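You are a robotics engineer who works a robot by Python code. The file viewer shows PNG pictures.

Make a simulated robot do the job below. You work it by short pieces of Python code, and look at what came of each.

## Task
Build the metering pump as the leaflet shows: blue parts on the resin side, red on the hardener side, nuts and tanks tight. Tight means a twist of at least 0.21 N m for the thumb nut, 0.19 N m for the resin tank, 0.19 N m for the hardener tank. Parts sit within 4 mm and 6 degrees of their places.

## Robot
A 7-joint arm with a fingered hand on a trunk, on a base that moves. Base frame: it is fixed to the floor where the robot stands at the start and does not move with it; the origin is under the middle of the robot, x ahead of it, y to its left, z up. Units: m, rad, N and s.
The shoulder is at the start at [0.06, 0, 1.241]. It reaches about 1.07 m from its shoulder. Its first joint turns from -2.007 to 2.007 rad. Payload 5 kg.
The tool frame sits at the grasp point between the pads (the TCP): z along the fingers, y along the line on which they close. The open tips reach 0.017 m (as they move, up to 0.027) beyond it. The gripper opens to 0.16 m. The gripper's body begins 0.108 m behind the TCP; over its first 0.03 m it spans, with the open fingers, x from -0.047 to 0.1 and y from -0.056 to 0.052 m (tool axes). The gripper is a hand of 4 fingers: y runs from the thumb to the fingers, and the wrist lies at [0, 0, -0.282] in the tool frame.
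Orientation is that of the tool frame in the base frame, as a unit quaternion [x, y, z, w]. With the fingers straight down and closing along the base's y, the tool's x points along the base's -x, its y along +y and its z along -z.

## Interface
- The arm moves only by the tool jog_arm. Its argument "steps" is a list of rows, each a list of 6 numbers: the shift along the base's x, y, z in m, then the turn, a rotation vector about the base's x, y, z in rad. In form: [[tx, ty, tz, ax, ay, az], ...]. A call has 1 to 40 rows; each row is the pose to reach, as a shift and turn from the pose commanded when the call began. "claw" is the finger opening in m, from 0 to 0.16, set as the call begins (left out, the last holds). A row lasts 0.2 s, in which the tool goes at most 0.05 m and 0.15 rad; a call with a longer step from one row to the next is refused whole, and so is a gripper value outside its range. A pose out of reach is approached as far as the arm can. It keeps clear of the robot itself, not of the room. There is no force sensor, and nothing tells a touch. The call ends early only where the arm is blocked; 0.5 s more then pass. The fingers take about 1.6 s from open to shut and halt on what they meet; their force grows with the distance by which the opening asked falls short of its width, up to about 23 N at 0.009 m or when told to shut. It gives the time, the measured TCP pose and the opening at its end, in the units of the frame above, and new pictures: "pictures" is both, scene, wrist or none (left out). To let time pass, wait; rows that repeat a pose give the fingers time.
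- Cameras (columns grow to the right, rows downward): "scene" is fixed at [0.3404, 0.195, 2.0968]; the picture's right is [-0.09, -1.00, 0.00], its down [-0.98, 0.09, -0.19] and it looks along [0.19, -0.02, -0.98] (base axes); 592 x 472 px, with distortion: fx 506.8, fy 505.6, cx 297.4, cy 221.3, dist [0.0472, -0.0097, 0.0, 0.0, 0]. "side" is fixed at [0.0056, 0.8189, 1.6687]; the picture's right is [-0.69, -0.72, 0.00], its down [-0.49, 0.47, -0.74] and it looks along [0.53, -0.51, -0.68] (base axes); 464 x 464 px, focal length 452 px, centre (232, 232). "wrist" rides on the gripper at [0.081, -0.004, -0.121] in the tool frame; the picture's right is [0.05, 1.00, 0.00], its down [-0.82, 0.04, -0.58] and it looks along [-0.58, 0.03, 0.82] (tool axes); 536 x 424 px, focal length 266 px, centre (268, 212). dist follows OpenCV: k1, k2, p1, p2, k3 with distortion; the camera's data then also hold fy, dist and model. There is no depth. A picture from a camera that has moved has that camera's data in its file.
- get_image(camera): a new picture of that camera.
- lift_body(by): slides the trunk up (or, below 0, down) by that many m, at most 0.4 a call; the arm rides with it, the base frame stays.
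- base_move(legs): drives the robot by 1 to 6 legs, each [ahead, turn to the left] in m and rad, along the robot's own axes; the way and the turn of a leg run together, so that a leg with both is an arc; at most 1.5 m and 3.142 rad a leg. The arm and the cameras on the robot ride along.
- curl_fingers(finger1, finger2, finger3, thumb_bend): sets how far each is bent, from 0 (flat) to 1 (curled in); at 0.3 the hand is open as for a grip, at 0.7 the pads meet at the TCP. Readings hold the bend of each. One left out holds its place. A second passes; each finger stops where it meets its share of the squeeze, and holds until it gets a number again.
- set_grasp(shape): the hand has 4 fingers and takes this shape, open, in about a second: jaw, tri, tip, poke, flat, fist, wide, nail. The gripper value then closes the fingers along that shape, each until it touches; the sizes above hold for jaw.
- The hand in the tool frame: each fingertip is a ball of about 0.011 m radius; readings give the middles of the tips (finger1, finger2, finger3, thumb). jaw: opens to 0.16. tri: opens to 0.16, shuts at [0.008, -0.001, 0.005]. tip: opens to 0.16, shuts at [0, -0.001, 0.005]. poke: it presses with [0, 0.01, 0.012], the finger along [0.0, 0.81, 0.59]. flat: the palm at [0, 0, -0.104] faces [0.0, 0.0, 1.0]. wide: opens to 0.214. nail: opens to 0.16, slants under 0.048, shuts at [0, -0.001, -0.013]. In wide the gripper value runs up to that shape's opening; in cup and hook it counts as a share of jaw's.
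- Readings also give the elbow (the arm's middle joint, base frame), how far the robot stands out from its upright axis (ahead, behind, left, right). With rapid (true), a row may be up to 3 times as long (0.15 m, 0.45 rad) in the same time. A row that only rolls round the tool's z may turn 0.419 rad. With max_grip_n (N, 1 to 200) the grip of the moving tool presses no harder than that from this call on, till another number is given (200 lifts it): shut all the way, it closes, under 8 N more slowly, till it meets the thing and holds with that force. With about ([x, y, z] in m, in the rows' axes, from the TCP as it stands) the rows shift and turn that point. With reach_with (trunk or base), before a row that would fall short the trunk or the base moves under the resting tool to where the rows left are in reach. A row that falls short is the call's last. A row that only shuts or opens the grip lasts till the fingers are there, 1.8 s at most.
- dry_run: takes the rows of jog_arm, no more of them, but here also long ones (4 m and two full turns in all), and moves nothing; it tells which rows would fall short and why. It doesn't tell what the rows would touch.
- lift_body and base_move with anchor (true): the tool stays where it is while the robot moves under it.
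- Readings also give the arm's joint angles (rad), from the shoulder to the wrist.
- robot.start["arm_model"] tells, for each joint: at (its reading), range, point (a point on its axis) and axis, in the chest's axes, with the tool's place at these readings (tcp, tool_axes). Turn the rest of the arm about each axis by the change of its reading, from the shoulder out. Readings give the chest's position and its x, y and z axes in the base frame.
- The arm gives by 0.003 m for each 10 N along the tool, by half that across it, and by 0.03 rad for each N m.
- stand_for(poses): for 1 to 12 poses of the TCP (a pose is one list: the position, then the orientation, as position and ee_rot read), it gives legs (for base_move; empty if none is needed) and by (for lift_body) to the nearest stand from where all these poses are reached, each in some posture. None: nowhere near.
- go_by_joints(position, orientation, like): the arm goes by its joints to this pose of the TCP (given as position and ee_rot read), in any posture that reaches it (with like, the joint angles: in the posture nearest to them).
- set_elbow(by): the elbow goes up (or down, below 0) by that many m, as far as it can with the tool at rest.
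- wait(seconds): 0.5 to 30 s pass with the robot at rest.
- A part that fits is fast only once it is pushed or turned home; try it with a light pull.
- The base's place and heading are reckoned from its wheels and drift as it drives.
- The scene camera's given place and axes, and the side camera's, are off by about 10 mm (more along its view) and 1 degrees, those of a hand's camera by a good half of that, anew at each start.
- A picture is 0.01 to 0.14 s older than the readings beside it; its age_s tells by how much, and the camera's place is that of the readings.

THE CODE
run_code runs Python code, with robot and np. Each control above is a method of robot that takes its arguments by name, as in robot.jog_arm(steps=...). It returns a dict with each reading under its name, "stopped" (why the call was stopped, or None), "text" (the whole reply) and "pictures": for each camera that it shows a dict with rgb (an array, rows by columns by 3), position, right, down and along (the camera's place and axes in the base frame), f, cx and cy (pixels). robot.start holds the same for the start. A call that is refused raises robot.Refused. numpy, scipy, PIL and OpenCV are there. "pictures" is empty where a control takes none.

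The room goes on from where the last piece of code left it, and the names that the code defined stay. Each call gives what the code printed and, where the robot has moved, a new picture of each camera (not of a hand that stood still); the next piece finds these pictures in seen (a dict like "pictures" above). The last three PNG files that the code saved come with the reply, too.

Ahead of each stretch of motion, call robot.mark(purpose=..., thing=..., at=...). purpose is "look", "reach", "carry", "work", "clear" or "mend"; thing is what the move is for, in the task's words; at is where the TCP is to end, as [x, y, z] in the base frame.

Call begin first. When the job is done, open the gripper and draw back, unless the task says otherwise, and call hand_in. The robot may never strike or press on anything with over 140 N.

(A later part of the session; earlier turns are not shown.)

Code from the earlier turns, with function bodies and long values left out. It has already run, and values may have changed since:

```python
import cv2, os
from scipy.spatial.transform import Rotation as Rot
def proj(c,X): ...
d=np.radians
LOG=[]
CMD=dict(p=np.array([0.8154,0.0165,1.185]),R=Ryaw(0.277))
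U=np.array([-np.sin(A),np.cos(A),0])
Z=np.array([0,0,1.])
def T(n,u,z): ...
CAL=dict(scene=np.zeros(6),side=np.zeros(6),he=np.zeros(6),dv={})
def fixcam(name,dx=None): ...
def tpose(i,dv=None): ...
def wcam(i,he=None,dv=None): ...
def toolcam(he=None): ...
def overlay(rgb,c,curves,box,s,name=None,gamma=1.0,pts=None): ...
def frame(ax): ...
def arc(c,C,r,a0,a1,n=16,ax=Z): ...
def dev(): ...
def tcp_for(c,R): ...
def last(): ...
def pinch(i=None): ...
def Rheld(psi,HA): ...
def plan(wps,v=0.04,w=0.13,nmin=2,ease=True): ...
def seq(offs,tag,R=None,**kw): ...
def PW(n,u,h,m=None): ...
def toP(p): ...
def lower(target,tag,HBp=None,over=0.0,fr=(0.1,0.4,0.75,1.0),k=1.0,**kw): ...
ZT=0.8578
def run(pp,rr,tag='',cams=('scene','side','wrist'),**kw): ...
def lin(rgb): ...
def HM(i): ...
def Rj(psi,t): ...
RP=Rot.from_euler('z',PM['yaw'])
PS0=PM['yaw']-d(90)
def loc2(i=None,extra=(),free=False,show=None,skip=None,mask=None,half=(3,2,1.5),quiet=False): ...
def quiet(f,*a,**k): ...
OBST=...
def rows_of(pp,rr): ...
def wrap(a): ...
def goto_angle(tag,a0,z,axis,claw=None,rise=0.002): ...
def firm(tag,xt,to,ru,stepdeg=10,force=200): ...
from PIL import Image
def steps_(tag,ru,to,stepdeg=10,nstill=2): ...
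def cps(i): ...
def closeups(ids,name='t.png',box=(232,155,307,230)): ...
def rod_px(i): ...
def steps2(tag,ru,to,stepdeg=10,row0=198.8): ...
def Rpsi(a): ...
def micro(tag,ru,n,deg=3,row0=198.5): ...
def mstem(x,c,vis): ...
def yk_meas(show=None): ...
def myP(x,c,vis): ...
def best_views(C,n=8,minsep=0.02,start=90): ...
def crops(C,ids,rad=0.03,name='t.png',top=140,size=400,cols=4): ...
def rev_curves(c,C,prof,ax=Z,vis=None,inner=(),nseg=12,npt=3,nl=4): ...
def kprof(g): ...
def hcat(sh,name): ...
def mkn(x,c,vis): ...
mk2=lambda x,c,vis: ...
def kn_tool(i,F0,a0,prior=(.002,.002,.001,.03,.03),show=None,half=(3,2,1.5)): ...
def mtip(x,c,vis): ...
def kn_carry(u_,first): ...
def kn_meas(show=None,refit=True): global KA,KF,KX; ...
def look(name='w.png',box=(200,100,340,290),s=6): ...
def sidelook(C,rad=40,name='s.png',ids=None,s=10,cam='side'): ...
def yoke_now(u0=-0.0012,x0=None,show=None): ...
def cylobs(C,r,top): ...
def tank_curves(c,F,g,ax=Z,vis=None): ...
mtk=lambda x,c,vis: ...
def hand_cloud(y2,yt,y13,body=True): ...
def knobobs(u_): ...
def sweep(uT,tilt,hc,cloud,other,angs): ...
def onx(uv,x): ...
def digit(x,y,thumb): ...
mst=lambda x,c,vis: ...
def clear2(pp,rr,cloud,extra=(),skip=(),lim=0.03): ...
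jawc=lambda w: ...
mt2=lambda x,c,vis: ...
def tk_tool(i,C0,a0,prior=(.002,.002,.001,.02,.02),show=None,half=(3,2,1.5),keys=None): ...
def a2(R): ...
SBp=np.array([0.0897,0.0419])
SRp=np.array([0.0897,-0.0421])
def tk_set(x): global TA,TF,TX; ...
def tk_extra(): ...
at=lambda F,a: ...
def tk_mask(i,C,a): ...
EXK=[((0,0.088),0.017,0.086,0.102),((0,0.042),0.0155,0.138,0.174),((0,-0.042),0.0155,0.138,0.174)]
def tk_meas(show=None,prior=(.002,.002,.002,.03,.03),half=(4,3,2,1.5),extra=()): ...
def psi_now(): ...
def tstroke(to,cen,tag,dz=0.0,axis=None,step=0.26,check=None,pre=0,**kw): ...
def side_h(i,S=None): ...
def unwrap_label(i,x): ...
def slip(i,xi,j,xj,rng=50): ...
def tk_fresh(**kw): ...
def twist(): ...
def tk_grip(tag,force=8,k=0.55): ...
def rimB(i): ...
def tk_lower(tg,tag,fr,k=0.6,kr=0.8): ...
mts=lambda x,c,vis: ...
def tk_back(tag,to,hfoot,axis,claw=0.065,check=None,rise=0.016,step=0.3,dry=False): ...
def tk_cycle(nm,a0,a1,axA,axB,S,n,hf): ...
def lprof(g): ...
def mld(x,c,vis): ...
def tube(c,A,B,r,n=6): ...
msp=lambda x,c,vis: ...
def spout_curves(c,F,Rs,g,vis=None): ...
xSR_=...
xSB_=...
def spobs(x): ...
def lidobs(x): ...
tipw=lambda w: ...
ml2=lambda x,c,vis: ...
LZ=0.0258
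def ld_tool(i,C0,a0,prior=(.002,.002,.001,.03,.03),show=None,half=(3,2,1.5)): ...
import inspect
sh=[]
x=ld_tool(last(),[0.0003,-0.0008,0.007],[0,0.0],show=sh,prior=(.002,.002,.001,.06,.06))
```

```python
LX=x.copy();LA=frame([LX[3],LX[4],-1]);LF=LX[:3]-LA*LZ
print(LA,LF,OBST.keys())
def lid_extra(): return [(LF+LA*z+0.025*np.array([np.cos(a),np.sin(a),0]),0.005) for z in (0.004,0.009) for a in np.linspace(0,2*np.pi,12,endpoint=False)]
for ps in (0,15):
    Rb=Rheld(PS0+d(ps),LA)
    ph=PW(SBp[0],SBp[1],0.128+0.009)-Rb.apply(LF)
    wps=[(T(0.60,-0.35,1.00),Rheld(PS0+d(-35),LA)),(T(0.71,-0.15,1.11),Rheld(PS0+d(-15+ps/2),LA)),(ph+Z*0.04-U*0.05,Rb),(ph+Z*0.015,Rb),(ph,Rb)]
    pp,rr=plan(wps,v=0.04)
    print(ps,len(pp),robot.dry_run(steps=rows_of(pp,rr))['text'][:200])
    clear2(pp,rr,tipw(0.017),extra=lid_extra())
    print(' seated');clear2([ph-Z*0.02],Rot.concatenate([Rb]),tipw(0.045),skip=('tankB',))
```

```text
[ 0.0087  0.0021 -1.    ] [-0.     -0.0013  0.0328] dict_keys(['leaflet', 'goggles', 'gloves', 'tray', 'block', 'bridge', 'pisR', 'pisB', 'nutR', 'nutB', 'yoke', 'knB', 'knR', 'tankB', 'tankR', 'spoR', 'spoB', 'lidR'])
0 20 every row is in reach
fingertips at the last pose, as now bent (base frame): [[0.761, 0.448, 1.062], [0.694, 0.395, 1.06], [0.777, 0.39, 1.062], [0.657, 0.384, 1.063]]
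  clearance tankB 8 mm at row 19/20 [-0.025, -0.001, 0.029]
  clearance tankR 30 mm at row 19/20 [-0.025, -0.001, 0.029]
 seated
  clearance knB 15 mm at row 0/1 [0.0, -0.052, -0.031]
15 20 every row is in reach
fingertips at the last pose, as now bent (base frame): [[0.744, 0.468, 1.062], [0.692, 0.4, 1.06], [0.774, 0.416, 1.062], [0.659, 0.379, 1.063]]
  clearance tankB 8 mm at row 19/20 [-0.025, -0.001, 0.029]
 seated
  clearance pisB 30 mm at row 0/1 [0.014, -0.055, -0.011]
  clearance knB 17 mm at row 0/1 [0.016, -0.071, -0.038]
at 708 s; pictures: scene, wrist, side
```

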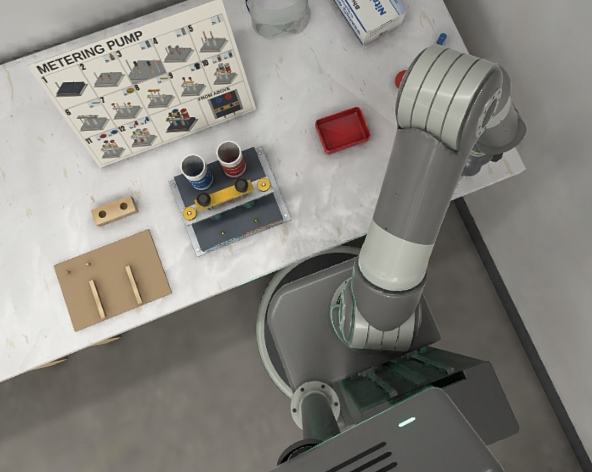

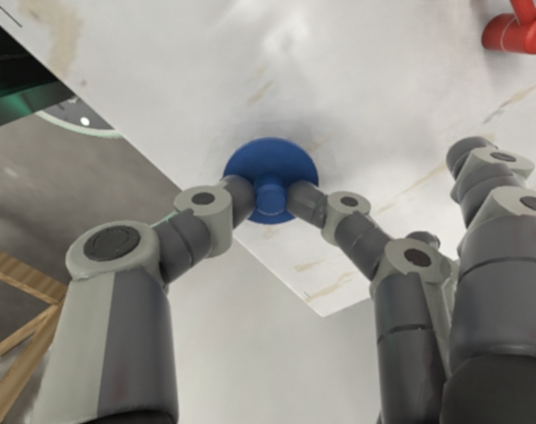

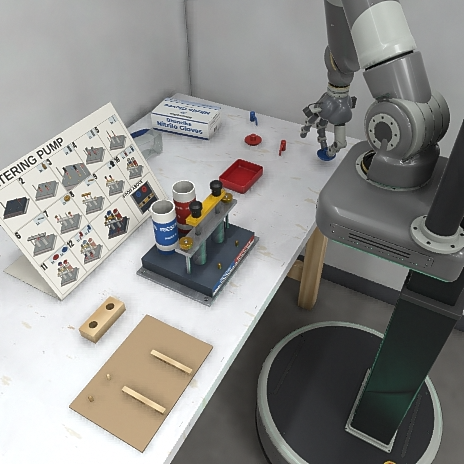

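```python
Rb=Rheld(PS0,LA);ph=PW(SBp[0],SBp[1],0.128+0.011)-Rb.apply(LF)
wps=[(T(0.60,-0.35,1.00),Rheld(PS0+d(-35),LA)),(T(0.71,-0.15,1.11),Rheld(PS0+d(-15),LA)),(ph+Z*0.04-U*0.05,Rb),(ph+Z*0.015,Rb),(ph,Rb)]
pp,rr=plan(wps,v=0.038)
run(pp,rr,'lidB over tank')
def ld_mask(i):
    c=toolcam();M=np.zeros((424,536),np.uint8)
    cv2.fillConvexPoly(M,cv2.convexHull(proj(c,np.vstack([arc(c,LF+LA*z,r,0,360,36,LA) for z,r in ((0,0.024),(0.0076,0.0305),(0.0114,0.0305),(0.0265,0.011))])).astype(np.int32)),1)
    return ((HM(i))|(M>0)).astype(np.uint8)
def ld_meas(show=None,prior=(.002,.002,.001,.03,.03),extra=()):
    global LX,LA,LF
    i=last();LX=quiet(ld_tool,i,LX[:3],LX[3:],prior=prior,show=show);LA=frame([LX[3],LX[4],-1]);LF=LX[:3]-LA*LZ
    loc2(i,extra=EXK+list(extra),mask=ld_mask(i),show=show,quiet=True)
    p,R=tpose(i);F=toP(p+R.apply(LF));print('   lid foot',(1000*F).round(1),'axis',RP.inv().apply(R.apply(LA)).round(3)[:2],'in hand',(1000*LX[:3]).round(1),LX[3:].round(3),'dev',(1000*dev()).round(1),'dv',(1000*CAL['dv'][i]).round(1),'w',LOG[i]['r']['width']);return F
print(EXK);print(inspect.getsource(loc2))
sh=[];ld_meas(sh);hcat(sh,'t.png')
look('w.png',box=(170,60,370,260),s=5)
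```

```text
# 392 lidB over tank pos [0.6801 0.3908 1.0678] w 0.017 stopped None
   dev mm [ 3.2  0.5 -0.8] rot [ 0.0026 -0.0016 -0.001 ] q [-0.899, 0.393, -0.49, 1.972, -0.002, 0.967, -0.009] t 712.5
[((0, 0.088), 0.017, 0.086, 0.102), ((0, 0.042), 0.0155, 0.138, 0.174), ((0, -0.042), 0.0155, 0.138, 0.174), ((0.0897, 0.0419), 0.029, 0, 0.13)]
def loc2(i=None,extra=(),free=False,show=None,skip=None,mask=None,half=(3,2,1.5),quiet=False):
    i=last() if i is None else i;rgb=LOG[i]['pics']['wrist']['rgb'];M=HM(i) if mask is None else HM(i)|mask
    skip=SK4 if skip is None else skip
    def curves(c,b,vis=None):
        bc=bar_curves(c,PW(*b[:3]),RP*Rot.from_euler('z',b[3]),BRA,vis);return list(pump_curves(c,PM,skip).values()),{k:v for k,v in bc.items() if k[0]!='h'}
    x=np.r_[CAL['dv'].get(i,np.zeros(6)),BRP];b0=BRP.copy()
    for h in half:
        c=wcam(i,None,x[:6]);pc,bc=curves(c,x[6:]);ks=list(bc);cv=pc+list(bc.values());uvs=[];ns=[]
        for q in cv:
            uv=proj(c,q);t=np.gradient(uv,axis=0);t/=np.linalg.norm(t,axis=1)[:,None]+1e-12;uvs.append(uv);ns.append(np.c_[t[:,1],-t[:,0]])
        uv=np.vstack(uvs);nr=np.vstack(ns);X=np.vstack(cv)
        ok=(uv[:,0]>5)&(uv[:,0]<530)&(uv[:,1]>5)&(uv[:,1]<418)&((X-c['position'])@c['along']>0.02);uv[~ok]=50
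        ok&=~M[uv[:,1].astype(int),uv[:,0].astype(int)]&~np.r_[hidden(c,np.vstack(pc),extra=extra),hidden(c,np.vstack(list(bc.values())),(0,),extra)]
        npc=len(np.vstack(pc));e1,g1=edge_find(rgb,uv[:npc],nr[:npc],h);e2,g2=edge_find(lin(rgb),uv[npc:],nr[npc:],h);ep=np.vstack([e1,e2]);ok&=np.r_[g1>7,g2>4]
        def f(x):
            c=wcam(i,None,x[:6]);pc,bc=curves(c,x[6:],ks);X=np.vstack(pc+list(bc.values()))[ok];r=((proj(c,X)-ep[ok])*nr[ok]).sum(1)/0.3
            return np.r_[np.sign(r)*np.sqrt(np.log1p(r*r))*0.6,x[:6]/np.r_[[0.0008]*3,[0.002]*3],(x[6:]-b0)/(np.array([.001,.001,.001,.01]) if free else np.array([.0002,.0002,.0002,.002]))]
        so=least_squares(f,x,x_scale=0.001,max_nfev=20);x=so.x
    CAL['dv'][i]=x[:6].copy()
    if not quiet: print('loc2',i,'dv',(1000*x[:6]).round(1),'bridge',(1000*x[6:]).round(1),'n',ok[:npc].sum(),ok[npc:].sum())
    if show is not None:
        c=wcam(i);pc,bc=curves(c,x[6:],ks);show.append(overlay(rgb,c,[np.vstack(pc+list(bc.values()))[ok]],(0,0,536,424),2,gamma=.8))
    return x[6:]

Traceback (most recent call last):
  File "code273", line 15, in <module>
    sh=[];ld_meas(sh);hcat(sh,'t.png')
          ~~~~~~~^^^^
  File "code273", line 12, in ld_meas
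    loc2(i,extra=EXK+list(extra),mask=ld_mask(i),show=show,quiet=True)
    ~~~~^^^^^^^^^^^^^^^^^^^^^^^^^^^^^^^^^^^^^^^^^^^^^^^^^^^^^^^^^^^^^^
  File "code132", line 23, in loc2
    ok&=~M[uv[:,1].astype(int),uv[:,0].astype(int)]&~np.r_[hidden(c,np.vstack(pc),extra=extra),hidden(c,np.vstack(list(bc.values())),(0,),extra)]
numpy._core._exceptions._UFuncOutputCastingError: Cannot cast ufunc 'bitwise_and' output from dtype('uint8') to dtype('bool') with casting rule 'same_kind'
at 713 s; pictures: scene, wrist, side
```

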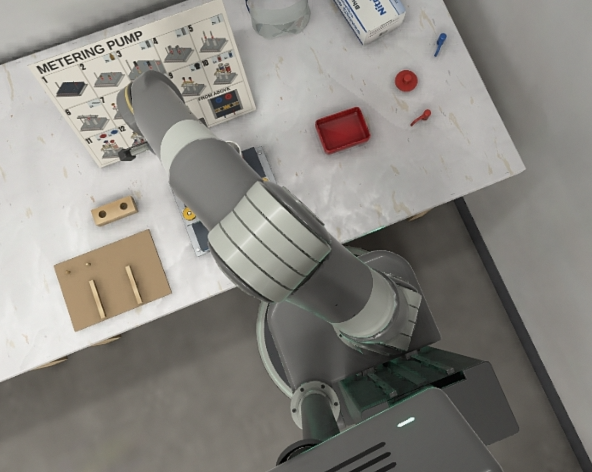

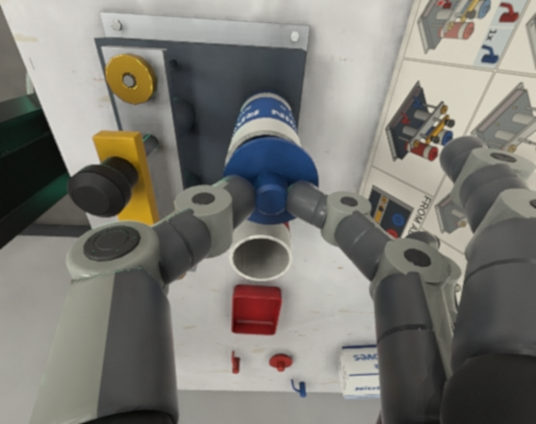

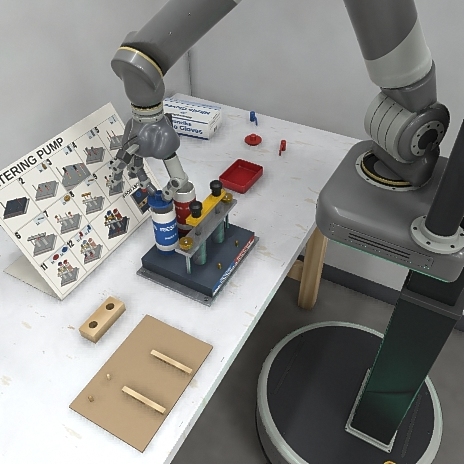

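```python
def ld_mask(i):
    c=toolcam();M=np.zeros((424,536),np.uint8)
    cv2.fillConvexPoly(M,cv2.convexHull(proj(c,np.vstack([arc(c,LF+LA*z,r,0,360,36,LA) for z,r in ((0,0.024),(0.0076,0.0305),(0.0114,0.0305),(0.0265,0.011))])).astype(np.int32)),1)
    return (HM(i))|(M>0)
sh=[];F=ld_meas(sh,extra=[((0.0897,-0.0421),0.029,0,0.13)]);hcat(sh,'t.png')
i=last();c=wcam(i)
Image.fromarray(np.array(overlay(LOG[i]['pics']['wrist']['rgb'],c,[arc(c,PW(SBp[0],SBp[1],0.128),0.0268,0,355,60),arc(c,PW(SBp[0],SBp[1],0.128),0.0237,0,355,60),arc(c,PW(SRp[0],SRp[1],0.128),0.0268,0,355,60),arc(c,PW(SRp[0],SRp[1],0.128),0.0237,0,355,60)],(190,80,350,300),5))).save('w.png')
sidelook(pinch()-Z*0.03,rad=30,name='s.png',s=14)
```

```text
lid foot [ 91.7  41.8 138. ] axis [0.007 0.003] in hand [ 0.4 -1.2  6.6] [0.009 0.01 ] dev [ 2.1  0.4 -1.4] dv [-1.1 -0.6 -0.3 -3.3 -1.1 -0.9] w 0.017
at 713 s; pictures: t.png, w.png, s.png
```

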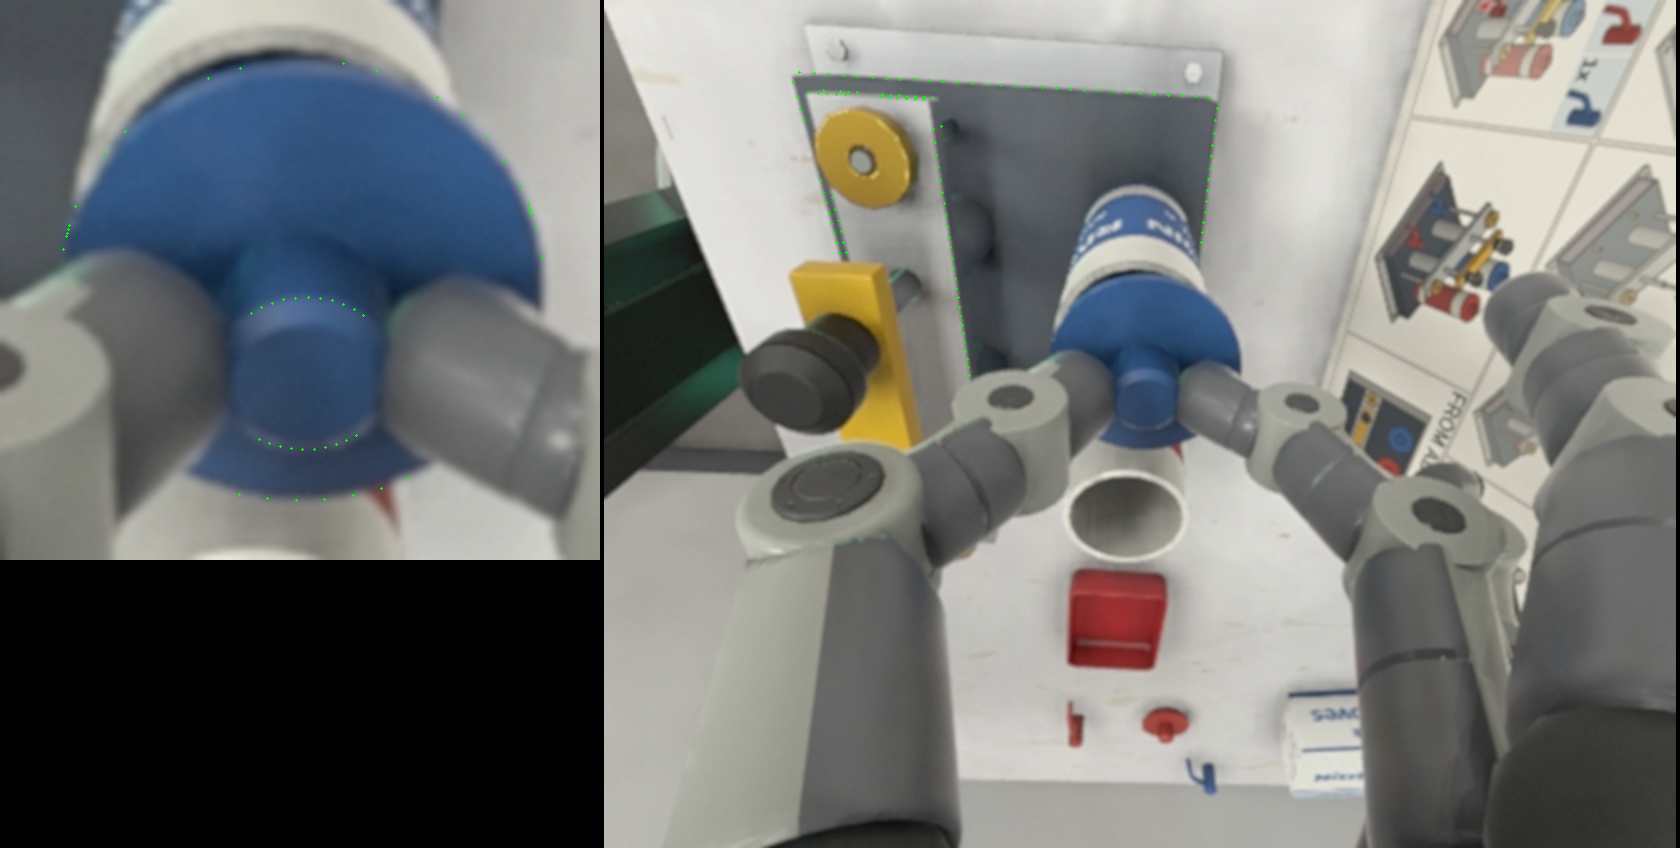

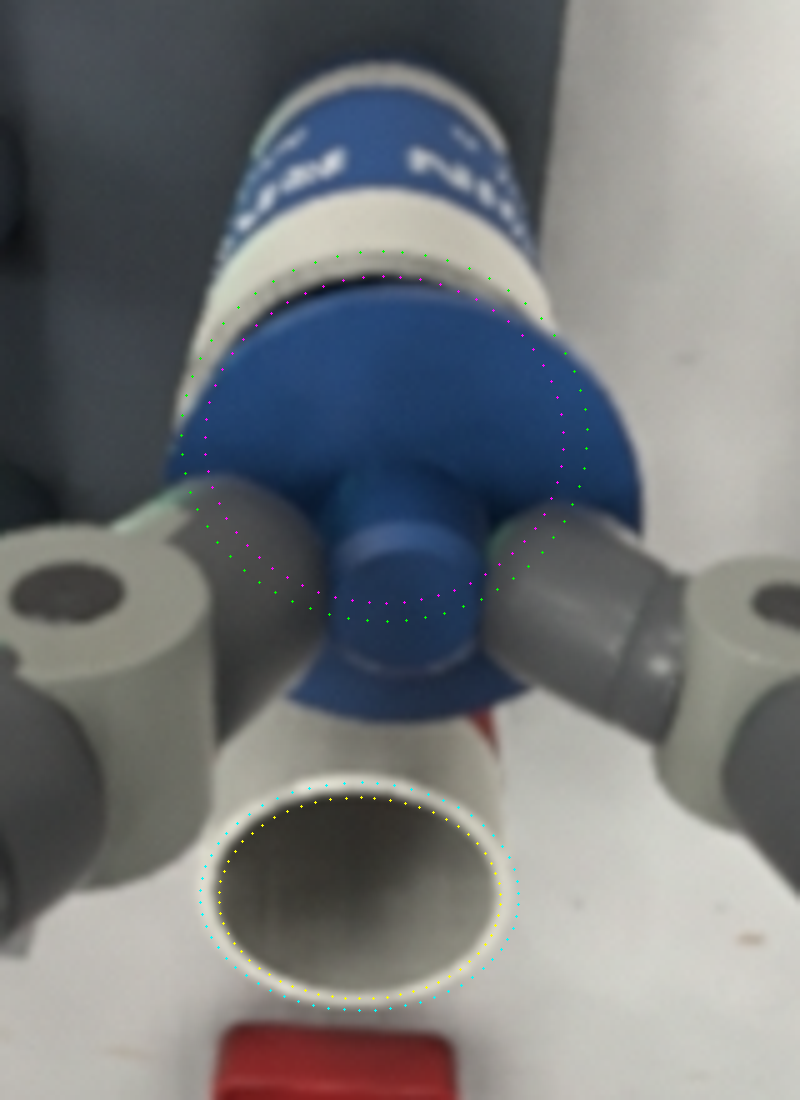

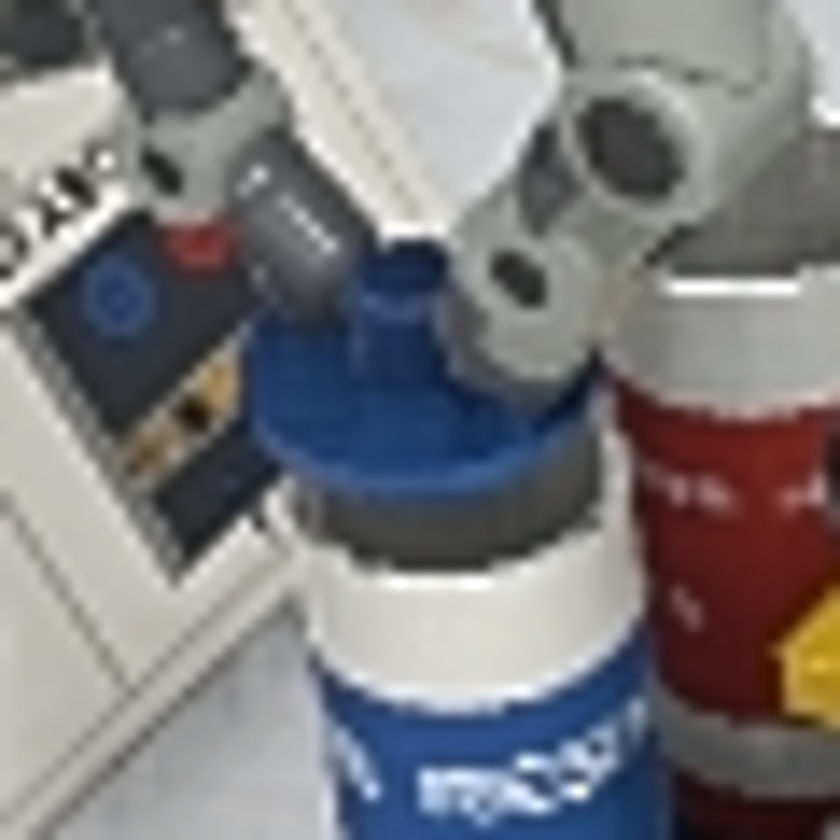

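```python
lower(PW(0.0895,0.0419,0.1295),'lidB near',HBp=LF,fr=(0.2,0.6,0.9,1.0))
sh=[];F=ld_meas(sh,extra=[((0.0897,-0.0421),0.029,0,0.13)]);hcat(sh,'t.png')
sidelook(pinch()-Z*0.03,rad=30,name='s.png',s=14)
```

```text
# 393 lidB near pos [0.6791 0.3898 1.0589] w 0.017 stopped None
   dev mm [ 2.8 -0.  -0.7] rot [ 0.0038 -0.     -0.0038] q [-0.894, 0.403, -0.483, 1.984, 0.016, 0.941, -0.007] t 713.6
   lid foot [ 90.2  41.2 129.8] axis [0.008 0.002] in hand [ 0.5 -1.2  6.3] [0.009 0.011] dev [ 1.4 -0.3 -0.9] dv [-0.8 -0.7 -0.2 -3.2 -1.8 -0.6] w 0.017
at 714 s; pictures: scene, wrist, side, t.png, s.png
```

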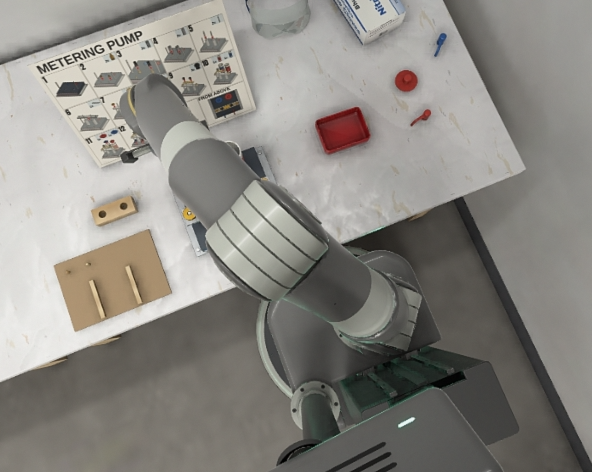

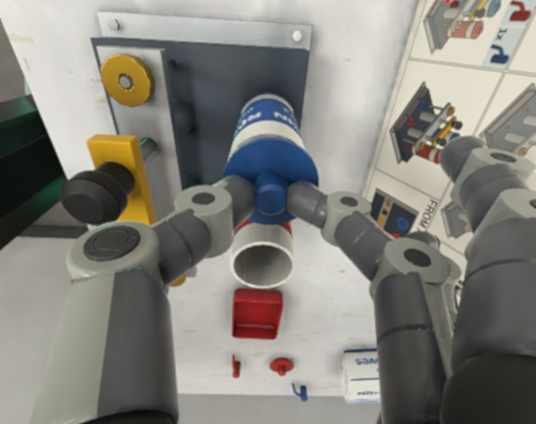

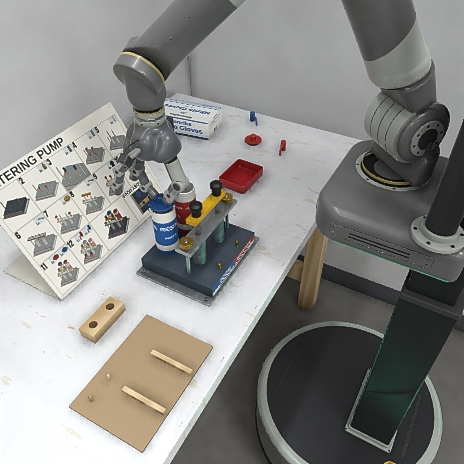

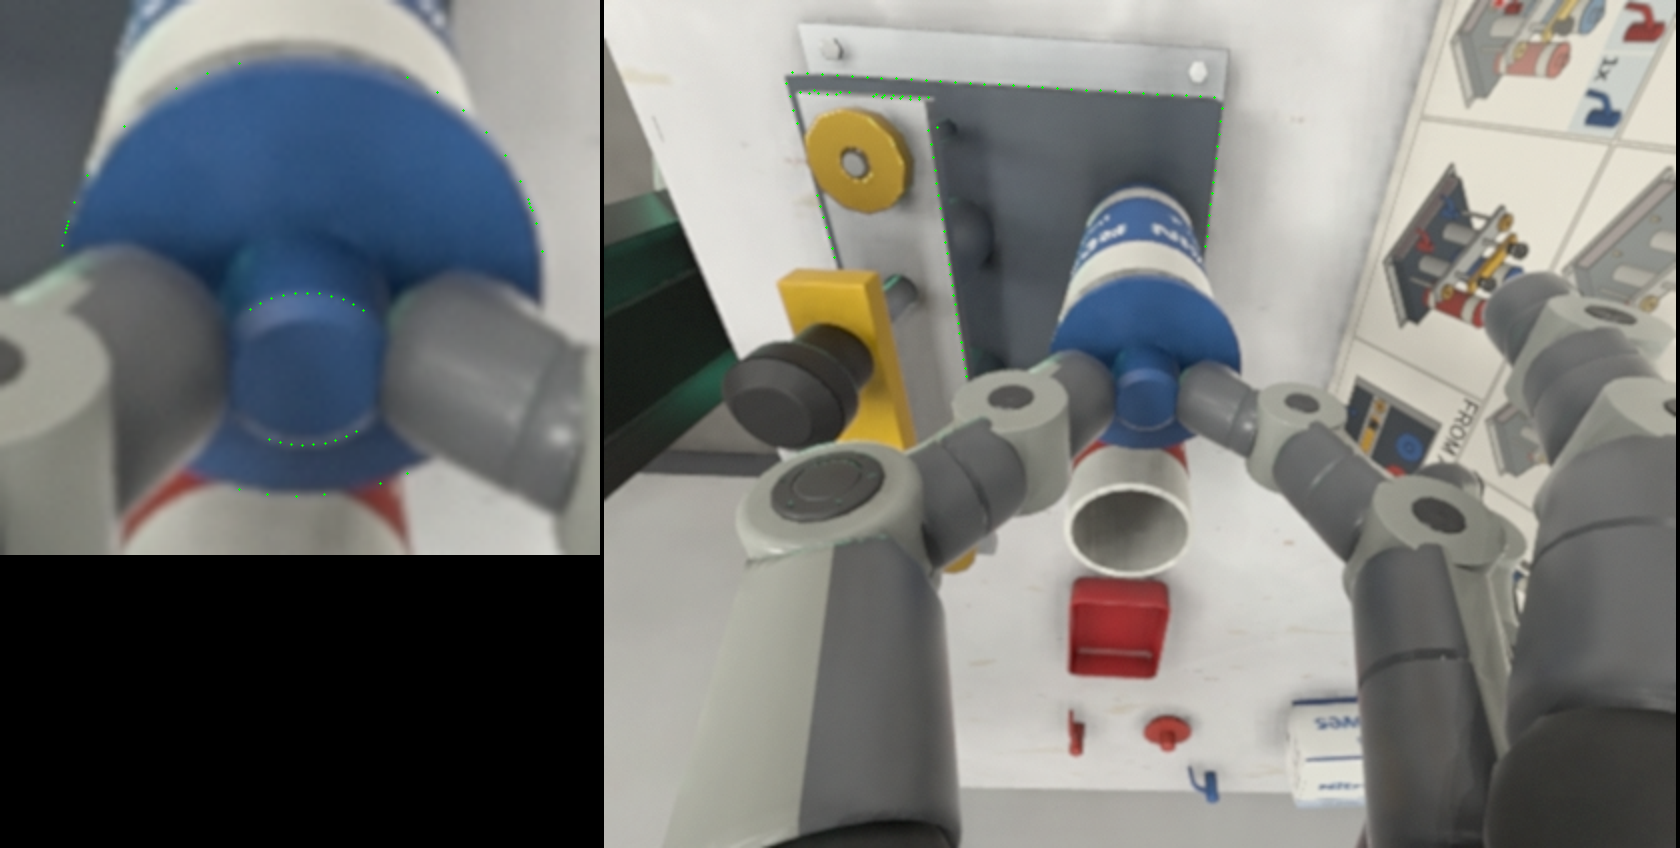

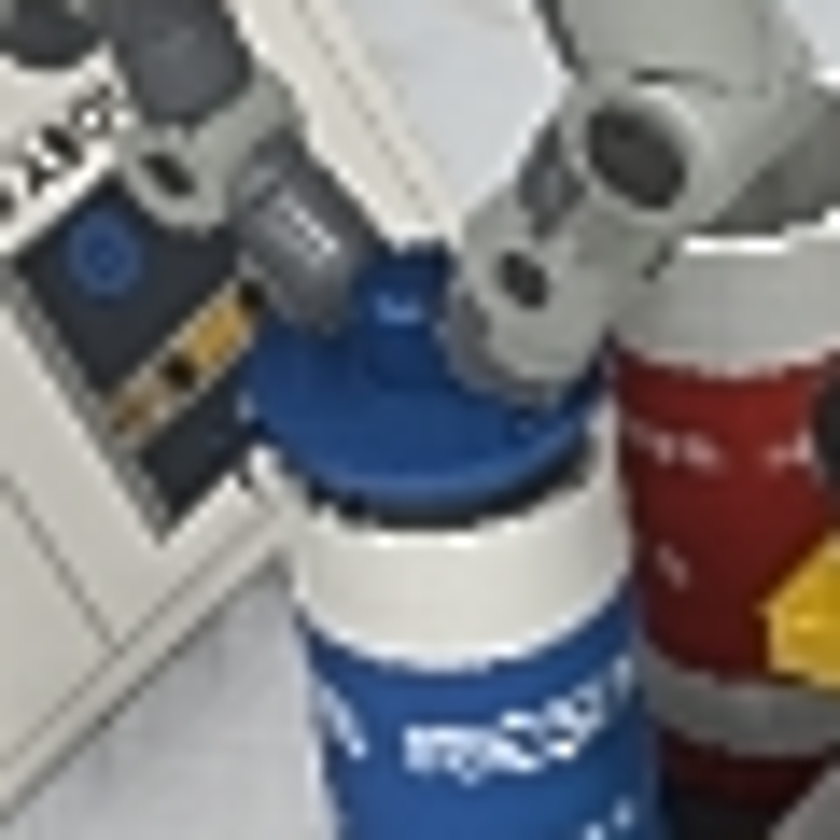

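```python
lower(PW(0.0895,0.0420,0.1195),'lidB in',HBp=LF,fr=(0.1,0.3,0.55,0.8,1.0),k=0.6)
sh=[];F=ld_meas(sh,extra=[((0.0897,-0.0421),0.029,0,0.13)]);hcat(sh[:1],'t.png')
sidelook(pinch()-Z*0.03,rad=30,name='s.png',s=14)
```

```text
# 394 lidB in pos [0.6767 0.3908 1.0477] w 0.0167 stopped None
   dev mm [ 0.5  0.6 -1.5] rot [ 0.0026 -0.0016 -0.0038] q [-0.887, 0.421, -0.473, 1.991, 0.037, 0.915, -0.009] t 714.9
   lid foot [ 89.3  41.4 118.2] axis [0.007 0.007] in hand [ 0.3 -1.2  6.9] [0.013 0.012] dev [ 0.5 -0.4 -1.6] dv [-0.5 -0.8 -0.2 -3.4 -3.  -0.4] w 0.0167
at 715 s; pictures: scene, wrist, side, t.png, s.png
```

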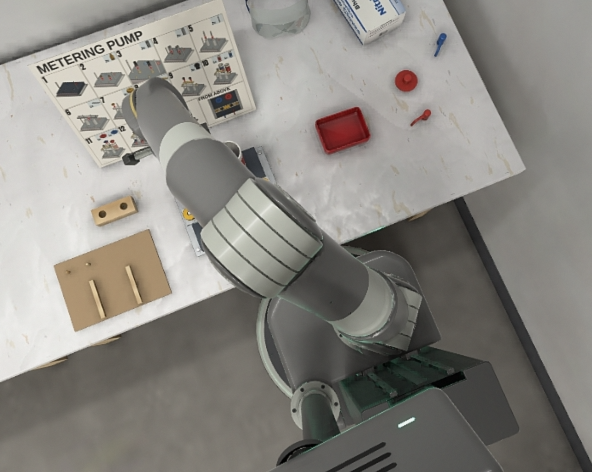

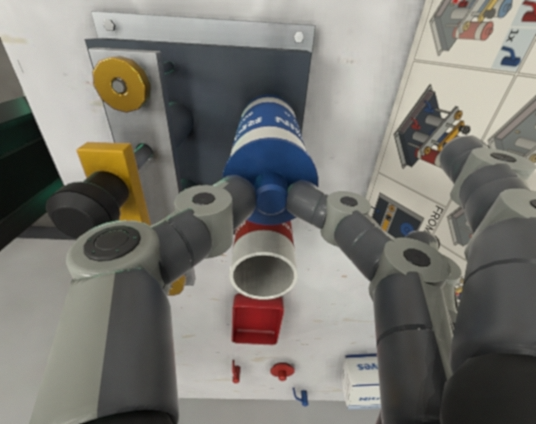

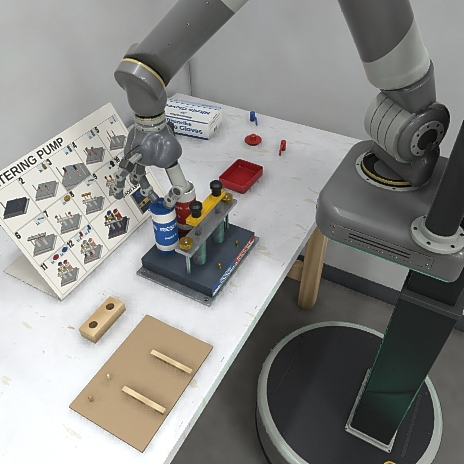

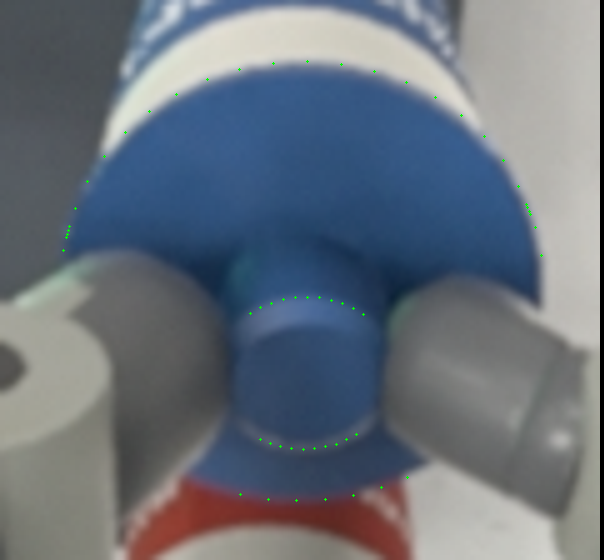

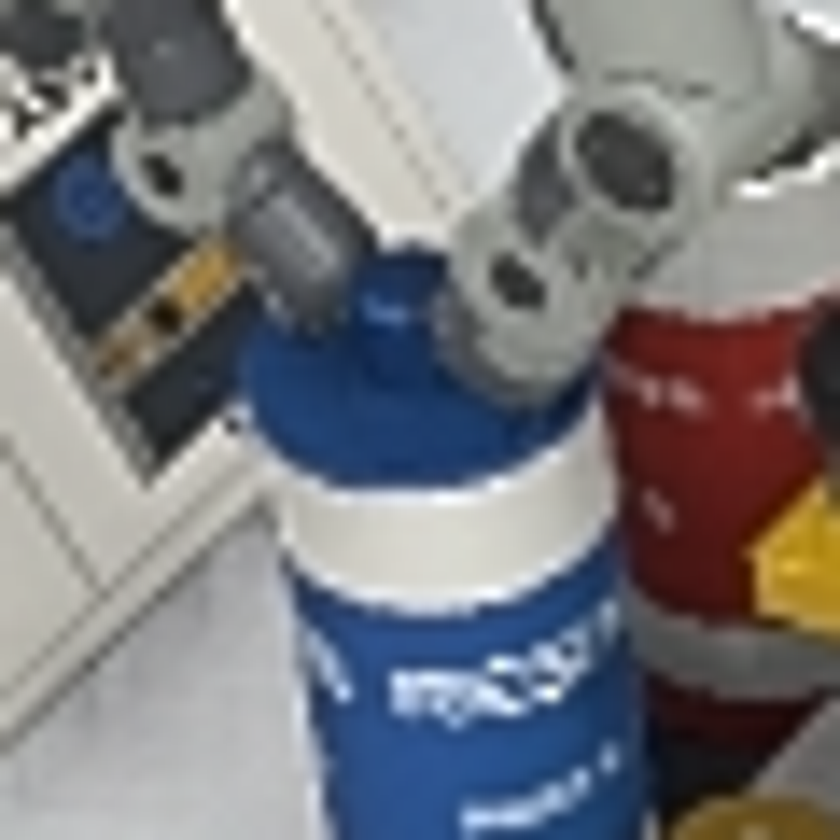

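```python
robot.mark(purpose='work',thing='blue lid',at=[float(v) for v in CMD['p']-Z*0.005])
seq([-Z*0.0015,-Z*0.003,-Z*0.005],'lidB press')
sh=[];F=ld_meas(sh,extra=[((0.0897,-0.0421),0.029,0,0.13)]);hcat(sh[:1],'t.png')
sidelook(PW(0.0897,0.0419,0.13),rad=30,name='s.png',s=10,ids=[last()-1,last()])
```

```text
# 395 lidB press pos [0.678  0.3912 1.0475] w 0.0172 stopped None
   dev mm [1.8 1.  3.3] rot [ 0.0042 -0.0028 -0.001 ] q [-0.887, 0.422, -0.473, 1.993, 0.04, 0.906, -0.005] t 715.7
   lid foot [ 89.5  41.5 118. ] axis [0.003 0.01 ] in hand [ 0.3 -1.3  6.6] [0.017 0.011] dev [ 0.7 -0.1  2.9] dv [-1.1 -1.1 -0.3 -3.6 -3.3 -1.5] w 0.0172
at 716 s; pictures: scene, wrist, side, t.png, s.png
```

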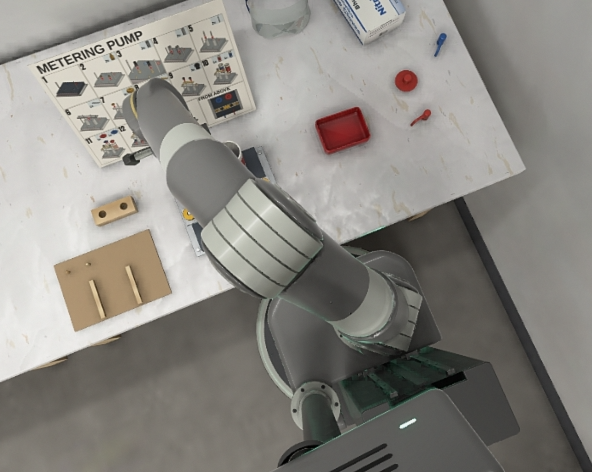

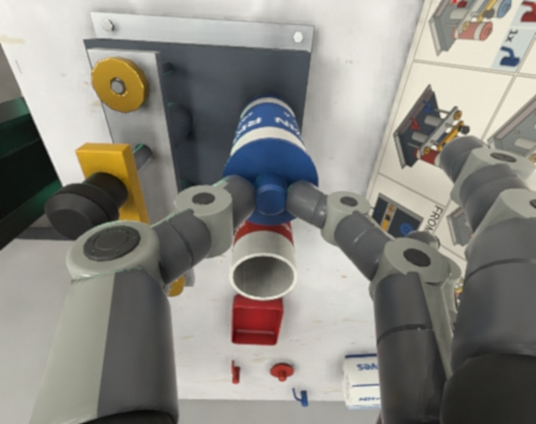

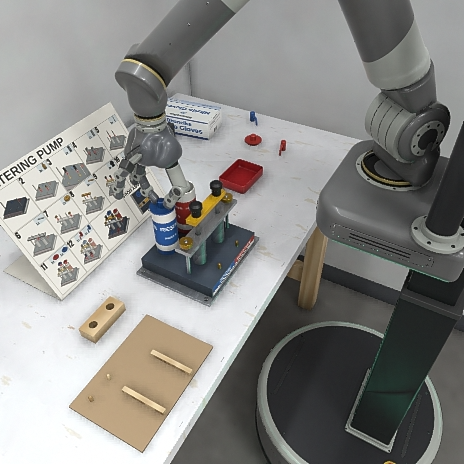

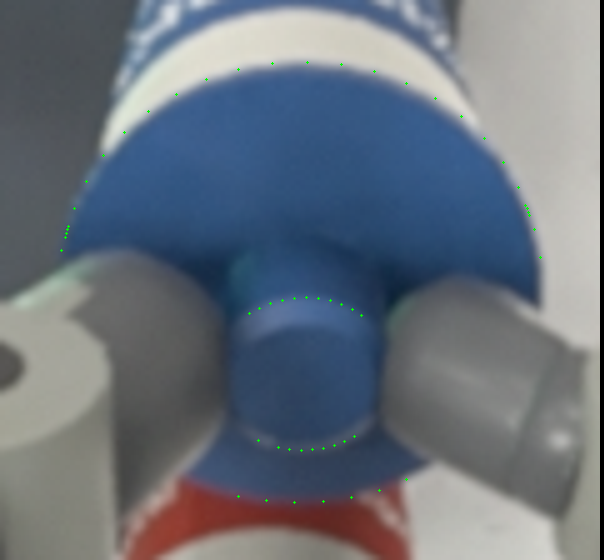

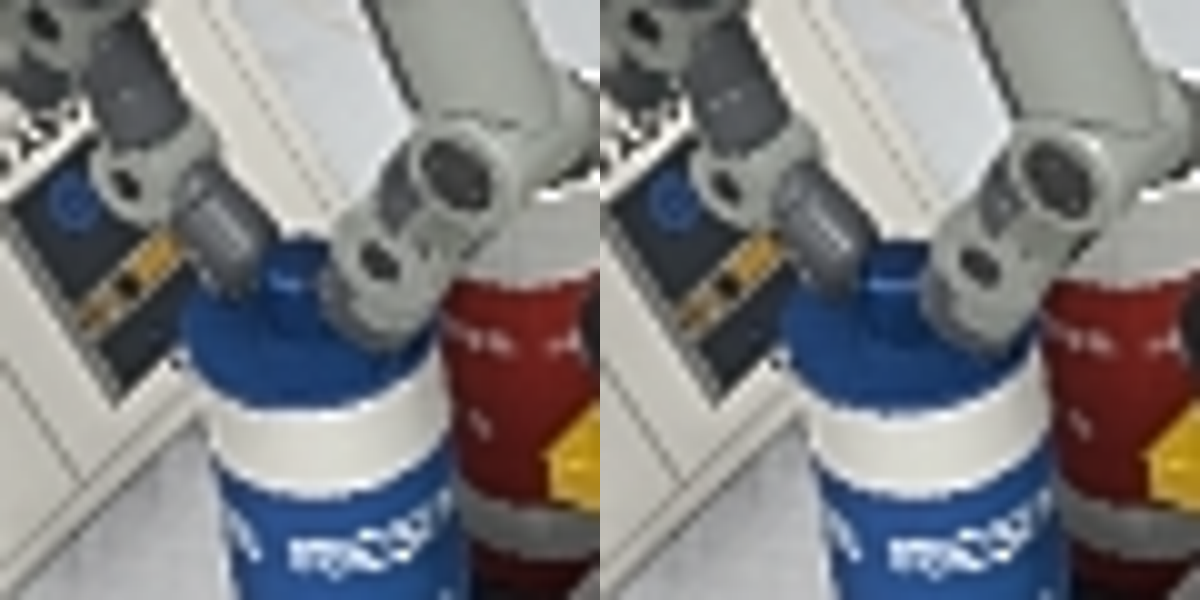

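```python
seq([-Z*0.0012,-Z*0.0025],'lidB press2')
F=ld_meas(extra=[((0.0897,-0.0421),0.029,0,0.13)])
i0=last()
seq([Z*0.004,Z*0.008,Z*0.0105],'lidB pull')
sh=[];F=ld_meas(sh,extra=[((0.0897,-0.0421),0.029,0,0.13)]);hcat(sh[:1],'t.png')
sidelook(PW(0.0897,0.0419,0.13),rad=30,name='s.png',s=10,ids=[i0,last()])
```

```text
# 396 lidB press2 pos [0.6782 0.3913 1.0473] w 0.0178 stopped None
   dev mm [2.  1.1 5.6] rot [ 0.0042 -0.0028 -0.001 ] q [-0.885, 0.424, -0.471, 1.991, 0.042, 0.906, -0.007] t 716.3
   lid foot [ 89.6  41.5 117.8] axis [-0.002  0.01 ] in hand [ 0.3 -1.5  6.4] [0.017 0.007] dev [ 0.8 -0.1  5.1] dv [-1.2 -1.2 -0.4 -3.3 -3.4 -1.6] w 0.0178
# 397 lidB pull pos [0.6769 0.3898 1.0498] w 0.0161 stopped None
   dev mm [ 0.7 -0.4 -2.4] rot [ 0.0026 -0.0016 -0.001 ] q [-0.885, 0.414, -0.473, 1.995, 0.031, 0.916, -0.007] t 717.4
   lid foot [ 88.6  41.2 119.4] axis [0.008 0.019] in hand [ 1.4 -1.2  7.7] [0.026 0.013] dev [ 0.2 -1.5 -2.6] dv [-1.1 -0.8 -0.2 -3.3 -1.8 -0.9] w 0.0161
at 717 s; pictures: scene, wrist, side, t.png, s.png
```

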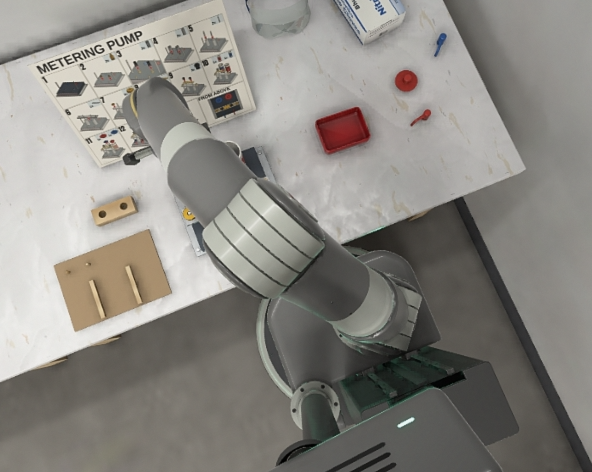

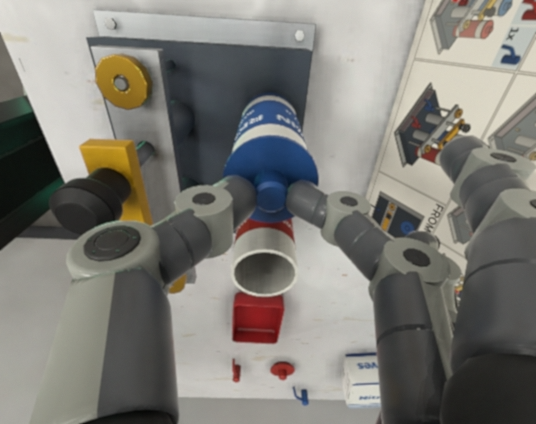

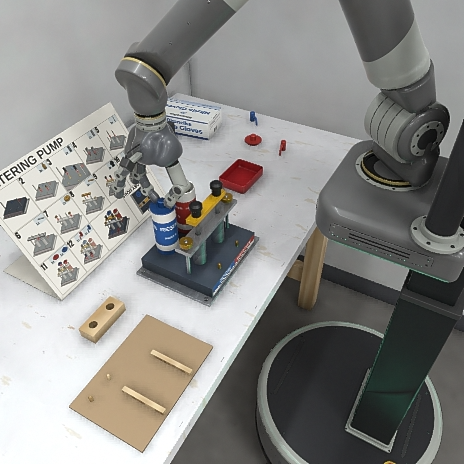

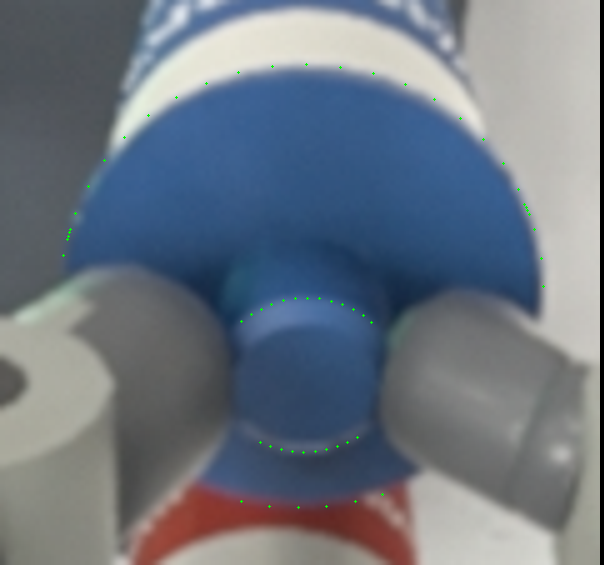

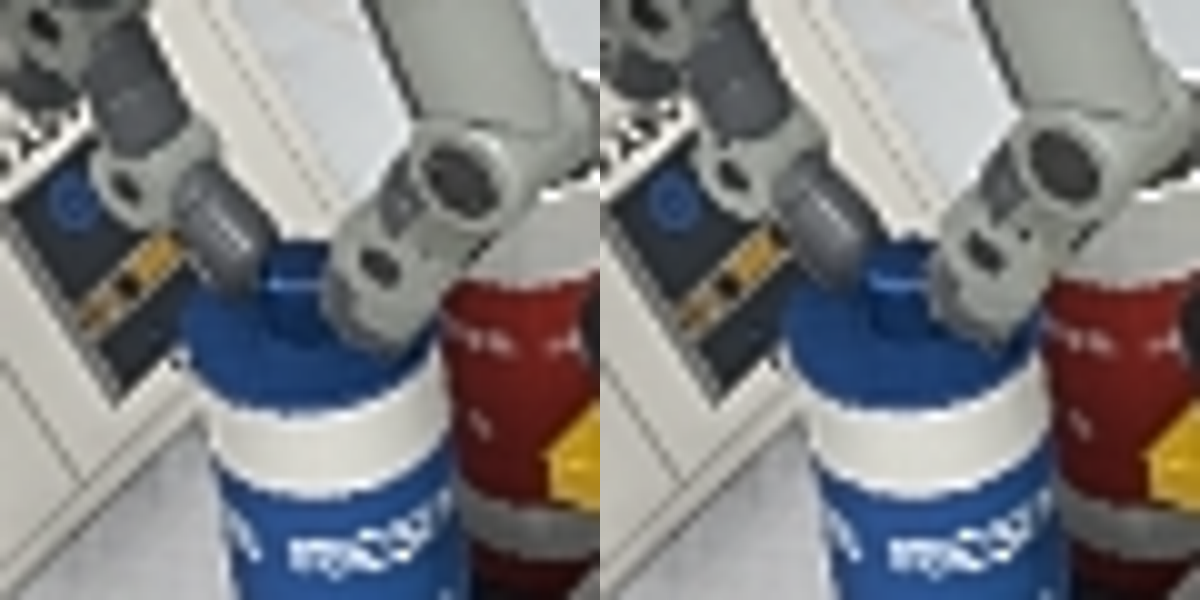

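```python
cs=fixcam('side');u_,v_=proj(cs,PW(0.0897,0.0419,0.13)).astype(int)
for j in (393,394,395,396,397):
    a=lin(LOG[j]['pics']['side']['rgb']).astype(float)[v_+6:v_+24,u_-4:u_+5,0].mean(1)
    a=(a-a[:2].mean())/(a[8:11].max()-a[:2].mean());print(j,a.round(2)[:16],'sum',a[:9].sum().round(2))
# red lid & spouts
print(xSR_,xSB_)
for ps in (-90,-60,-40,0,30,60,90):
    R=Rj(PS0+d(ps),d(-1.5));p=tcp_for(T(0.8271,-0.3956,0.8835),R);print(ps)
    clear2([p],Rot.concatenate([R]),tipw(0.05),skip=('lidR',))
    clear2([p],Rot.concatenate([R]),hand_cloud(0.035,-0.038,0.125),skip=('lidR',))
```

```text
393 [ 0.01 -0.01 -0.03  0.07  1.22  1.    1.    1.    1.    0.97  0.99  1.    1.09  0.42 -0.02 -0.02] sum 5.26
394 [-0.    0.   -0.    0.    0.08  1.05  1.    0.99  1.    1.    1.    1.01  1.09  0.45  0.03  0.02] sum 4.12
395 [ 0.   -0.   -0.   -0.    0.05  0.69  1.07  0.99  1.    1.    1.    1.01  1.09  0.45  0.03  0.02] sum 3.8
396 [-0.    0.   -0.   -0.    0.05  0.69  1.05  0.98  1.    1.    0.99  1.    1.09  0.44  0.03  0.02] sum 3.77
397 [-0.    0.    0.    0.    0.06  0.94  1.02  0.99  1.    0.99  0.99  1.    1.1   0.42  0.02  0.02] sum 4.0
[ 0.7208 -0.4024  1.7613  0.0086  0.0315  0.0247  0.0355  0.0246  0.0425  0.0028  0.0035] [ 0.8967 -0.5237  2.4175  0.0086  0.0314  0.0247  0.0355  0.0245  0.0426  0.0029  0.0036]
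-90
  clearance spoB -9 mm at row 0/1 [0.03, 0.095, 0.006]
  clearance spoB -9 mm at row 0/1 [0.03, 0.095, 0.006]
-60
  clearance gloves 29 mm at row 0/1 [0.03, 0.125, -0.015]
  clearance spoB -3 mm at row 0/1 [-0.03, 0.095, 0.006]
  clearance gloves 29 mm at row 0/1 [0.03, 0.125, -0.015]
  clearance spoB -3 mm at row 0/1 [-0.03, 0.095, 0.006]
-40
  clearance gloves 3 mm at row 0/1 [0.03, 0.125, -0.015]
  clearance spoB 1 mm at row 0/1 [-0.03, 0.095, 0.006]
  clearance gloves 3 mm at row 0/1 [0.03, 0.125, -0.015]
  clearance spoB 1 mm at row 0/1 [-0.03, 0.095, 0.006]
0
  clearance gloves -7 mm at row 0/1 [-0.03, 0.125, -0.015]
  clearance gloves -7 mm at row 0/1 [-0.03, 0.125, -0.015]
30
  clearance gloves -5 mm at row 0/1 [-0.03, 0.125, -0.015]
  clearance gloves -5 mm at row 0/1 [-0.03, 0.125, -0.015]
60
90
  clearance tray 15 mm at row 0/1 [0.03, 0.125, -0.015]
  clearance tray 15 mm at row 0/1 [0.03, 0.125, -0.015]
at 717 s; pictures: none, as the robot has not moved
```

```python
Rr_=Rj(PS0+d(60),d(-1.0));LRc=T(0.8271,-0.3956,ZT+0.0265)
phv=tcp_for(LRc+Z*0.028,Rr_)
p0=CMD['p'].copy();Rc=CMD['R']
robot.mark(purpose='clear',thing='blue lid',at=[float(v) for v in p0+Z*0.035])
pp,rr=plan([(p0+Z*0.035,Rc),(p0+Z*0.055-U*0.08,Rj(PS0+d(5),d(-1))),(T(0.79,-0.2,1.07),Rj(PS0+d(40),d(-1))),(phv+Z*0.04+U*0.012,Rr_),(phv,Rr_)],v=0.04)
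pp=np.vstack([[p0,p0+Z*0.002],pp]);rr=Rot.concatenate([Rc,Rc]+[rr[j] for j in range(len(rr))])
print(len(pp),robot.dry_run(steps=rows_of(pp,rr))['text'][:100]);clear2(pp,rr,tipw(0.03))
```

```text
22 every row is in reach
fingertips at the last pose, as now bent (base frame): [[0.898, -0.046, 0.917]
  clearance knB 21 mm at row 0/22 [0.0, -0.052, -0.037]
  clearance tankB 6 mm at row 0/22 [-0.004, 0.026, 0.016]
  clearance lidR 20 mm at row 21/22 [0.004, 0.026, 0.016]
at 717 s; pictures: scene, wrist, side
```

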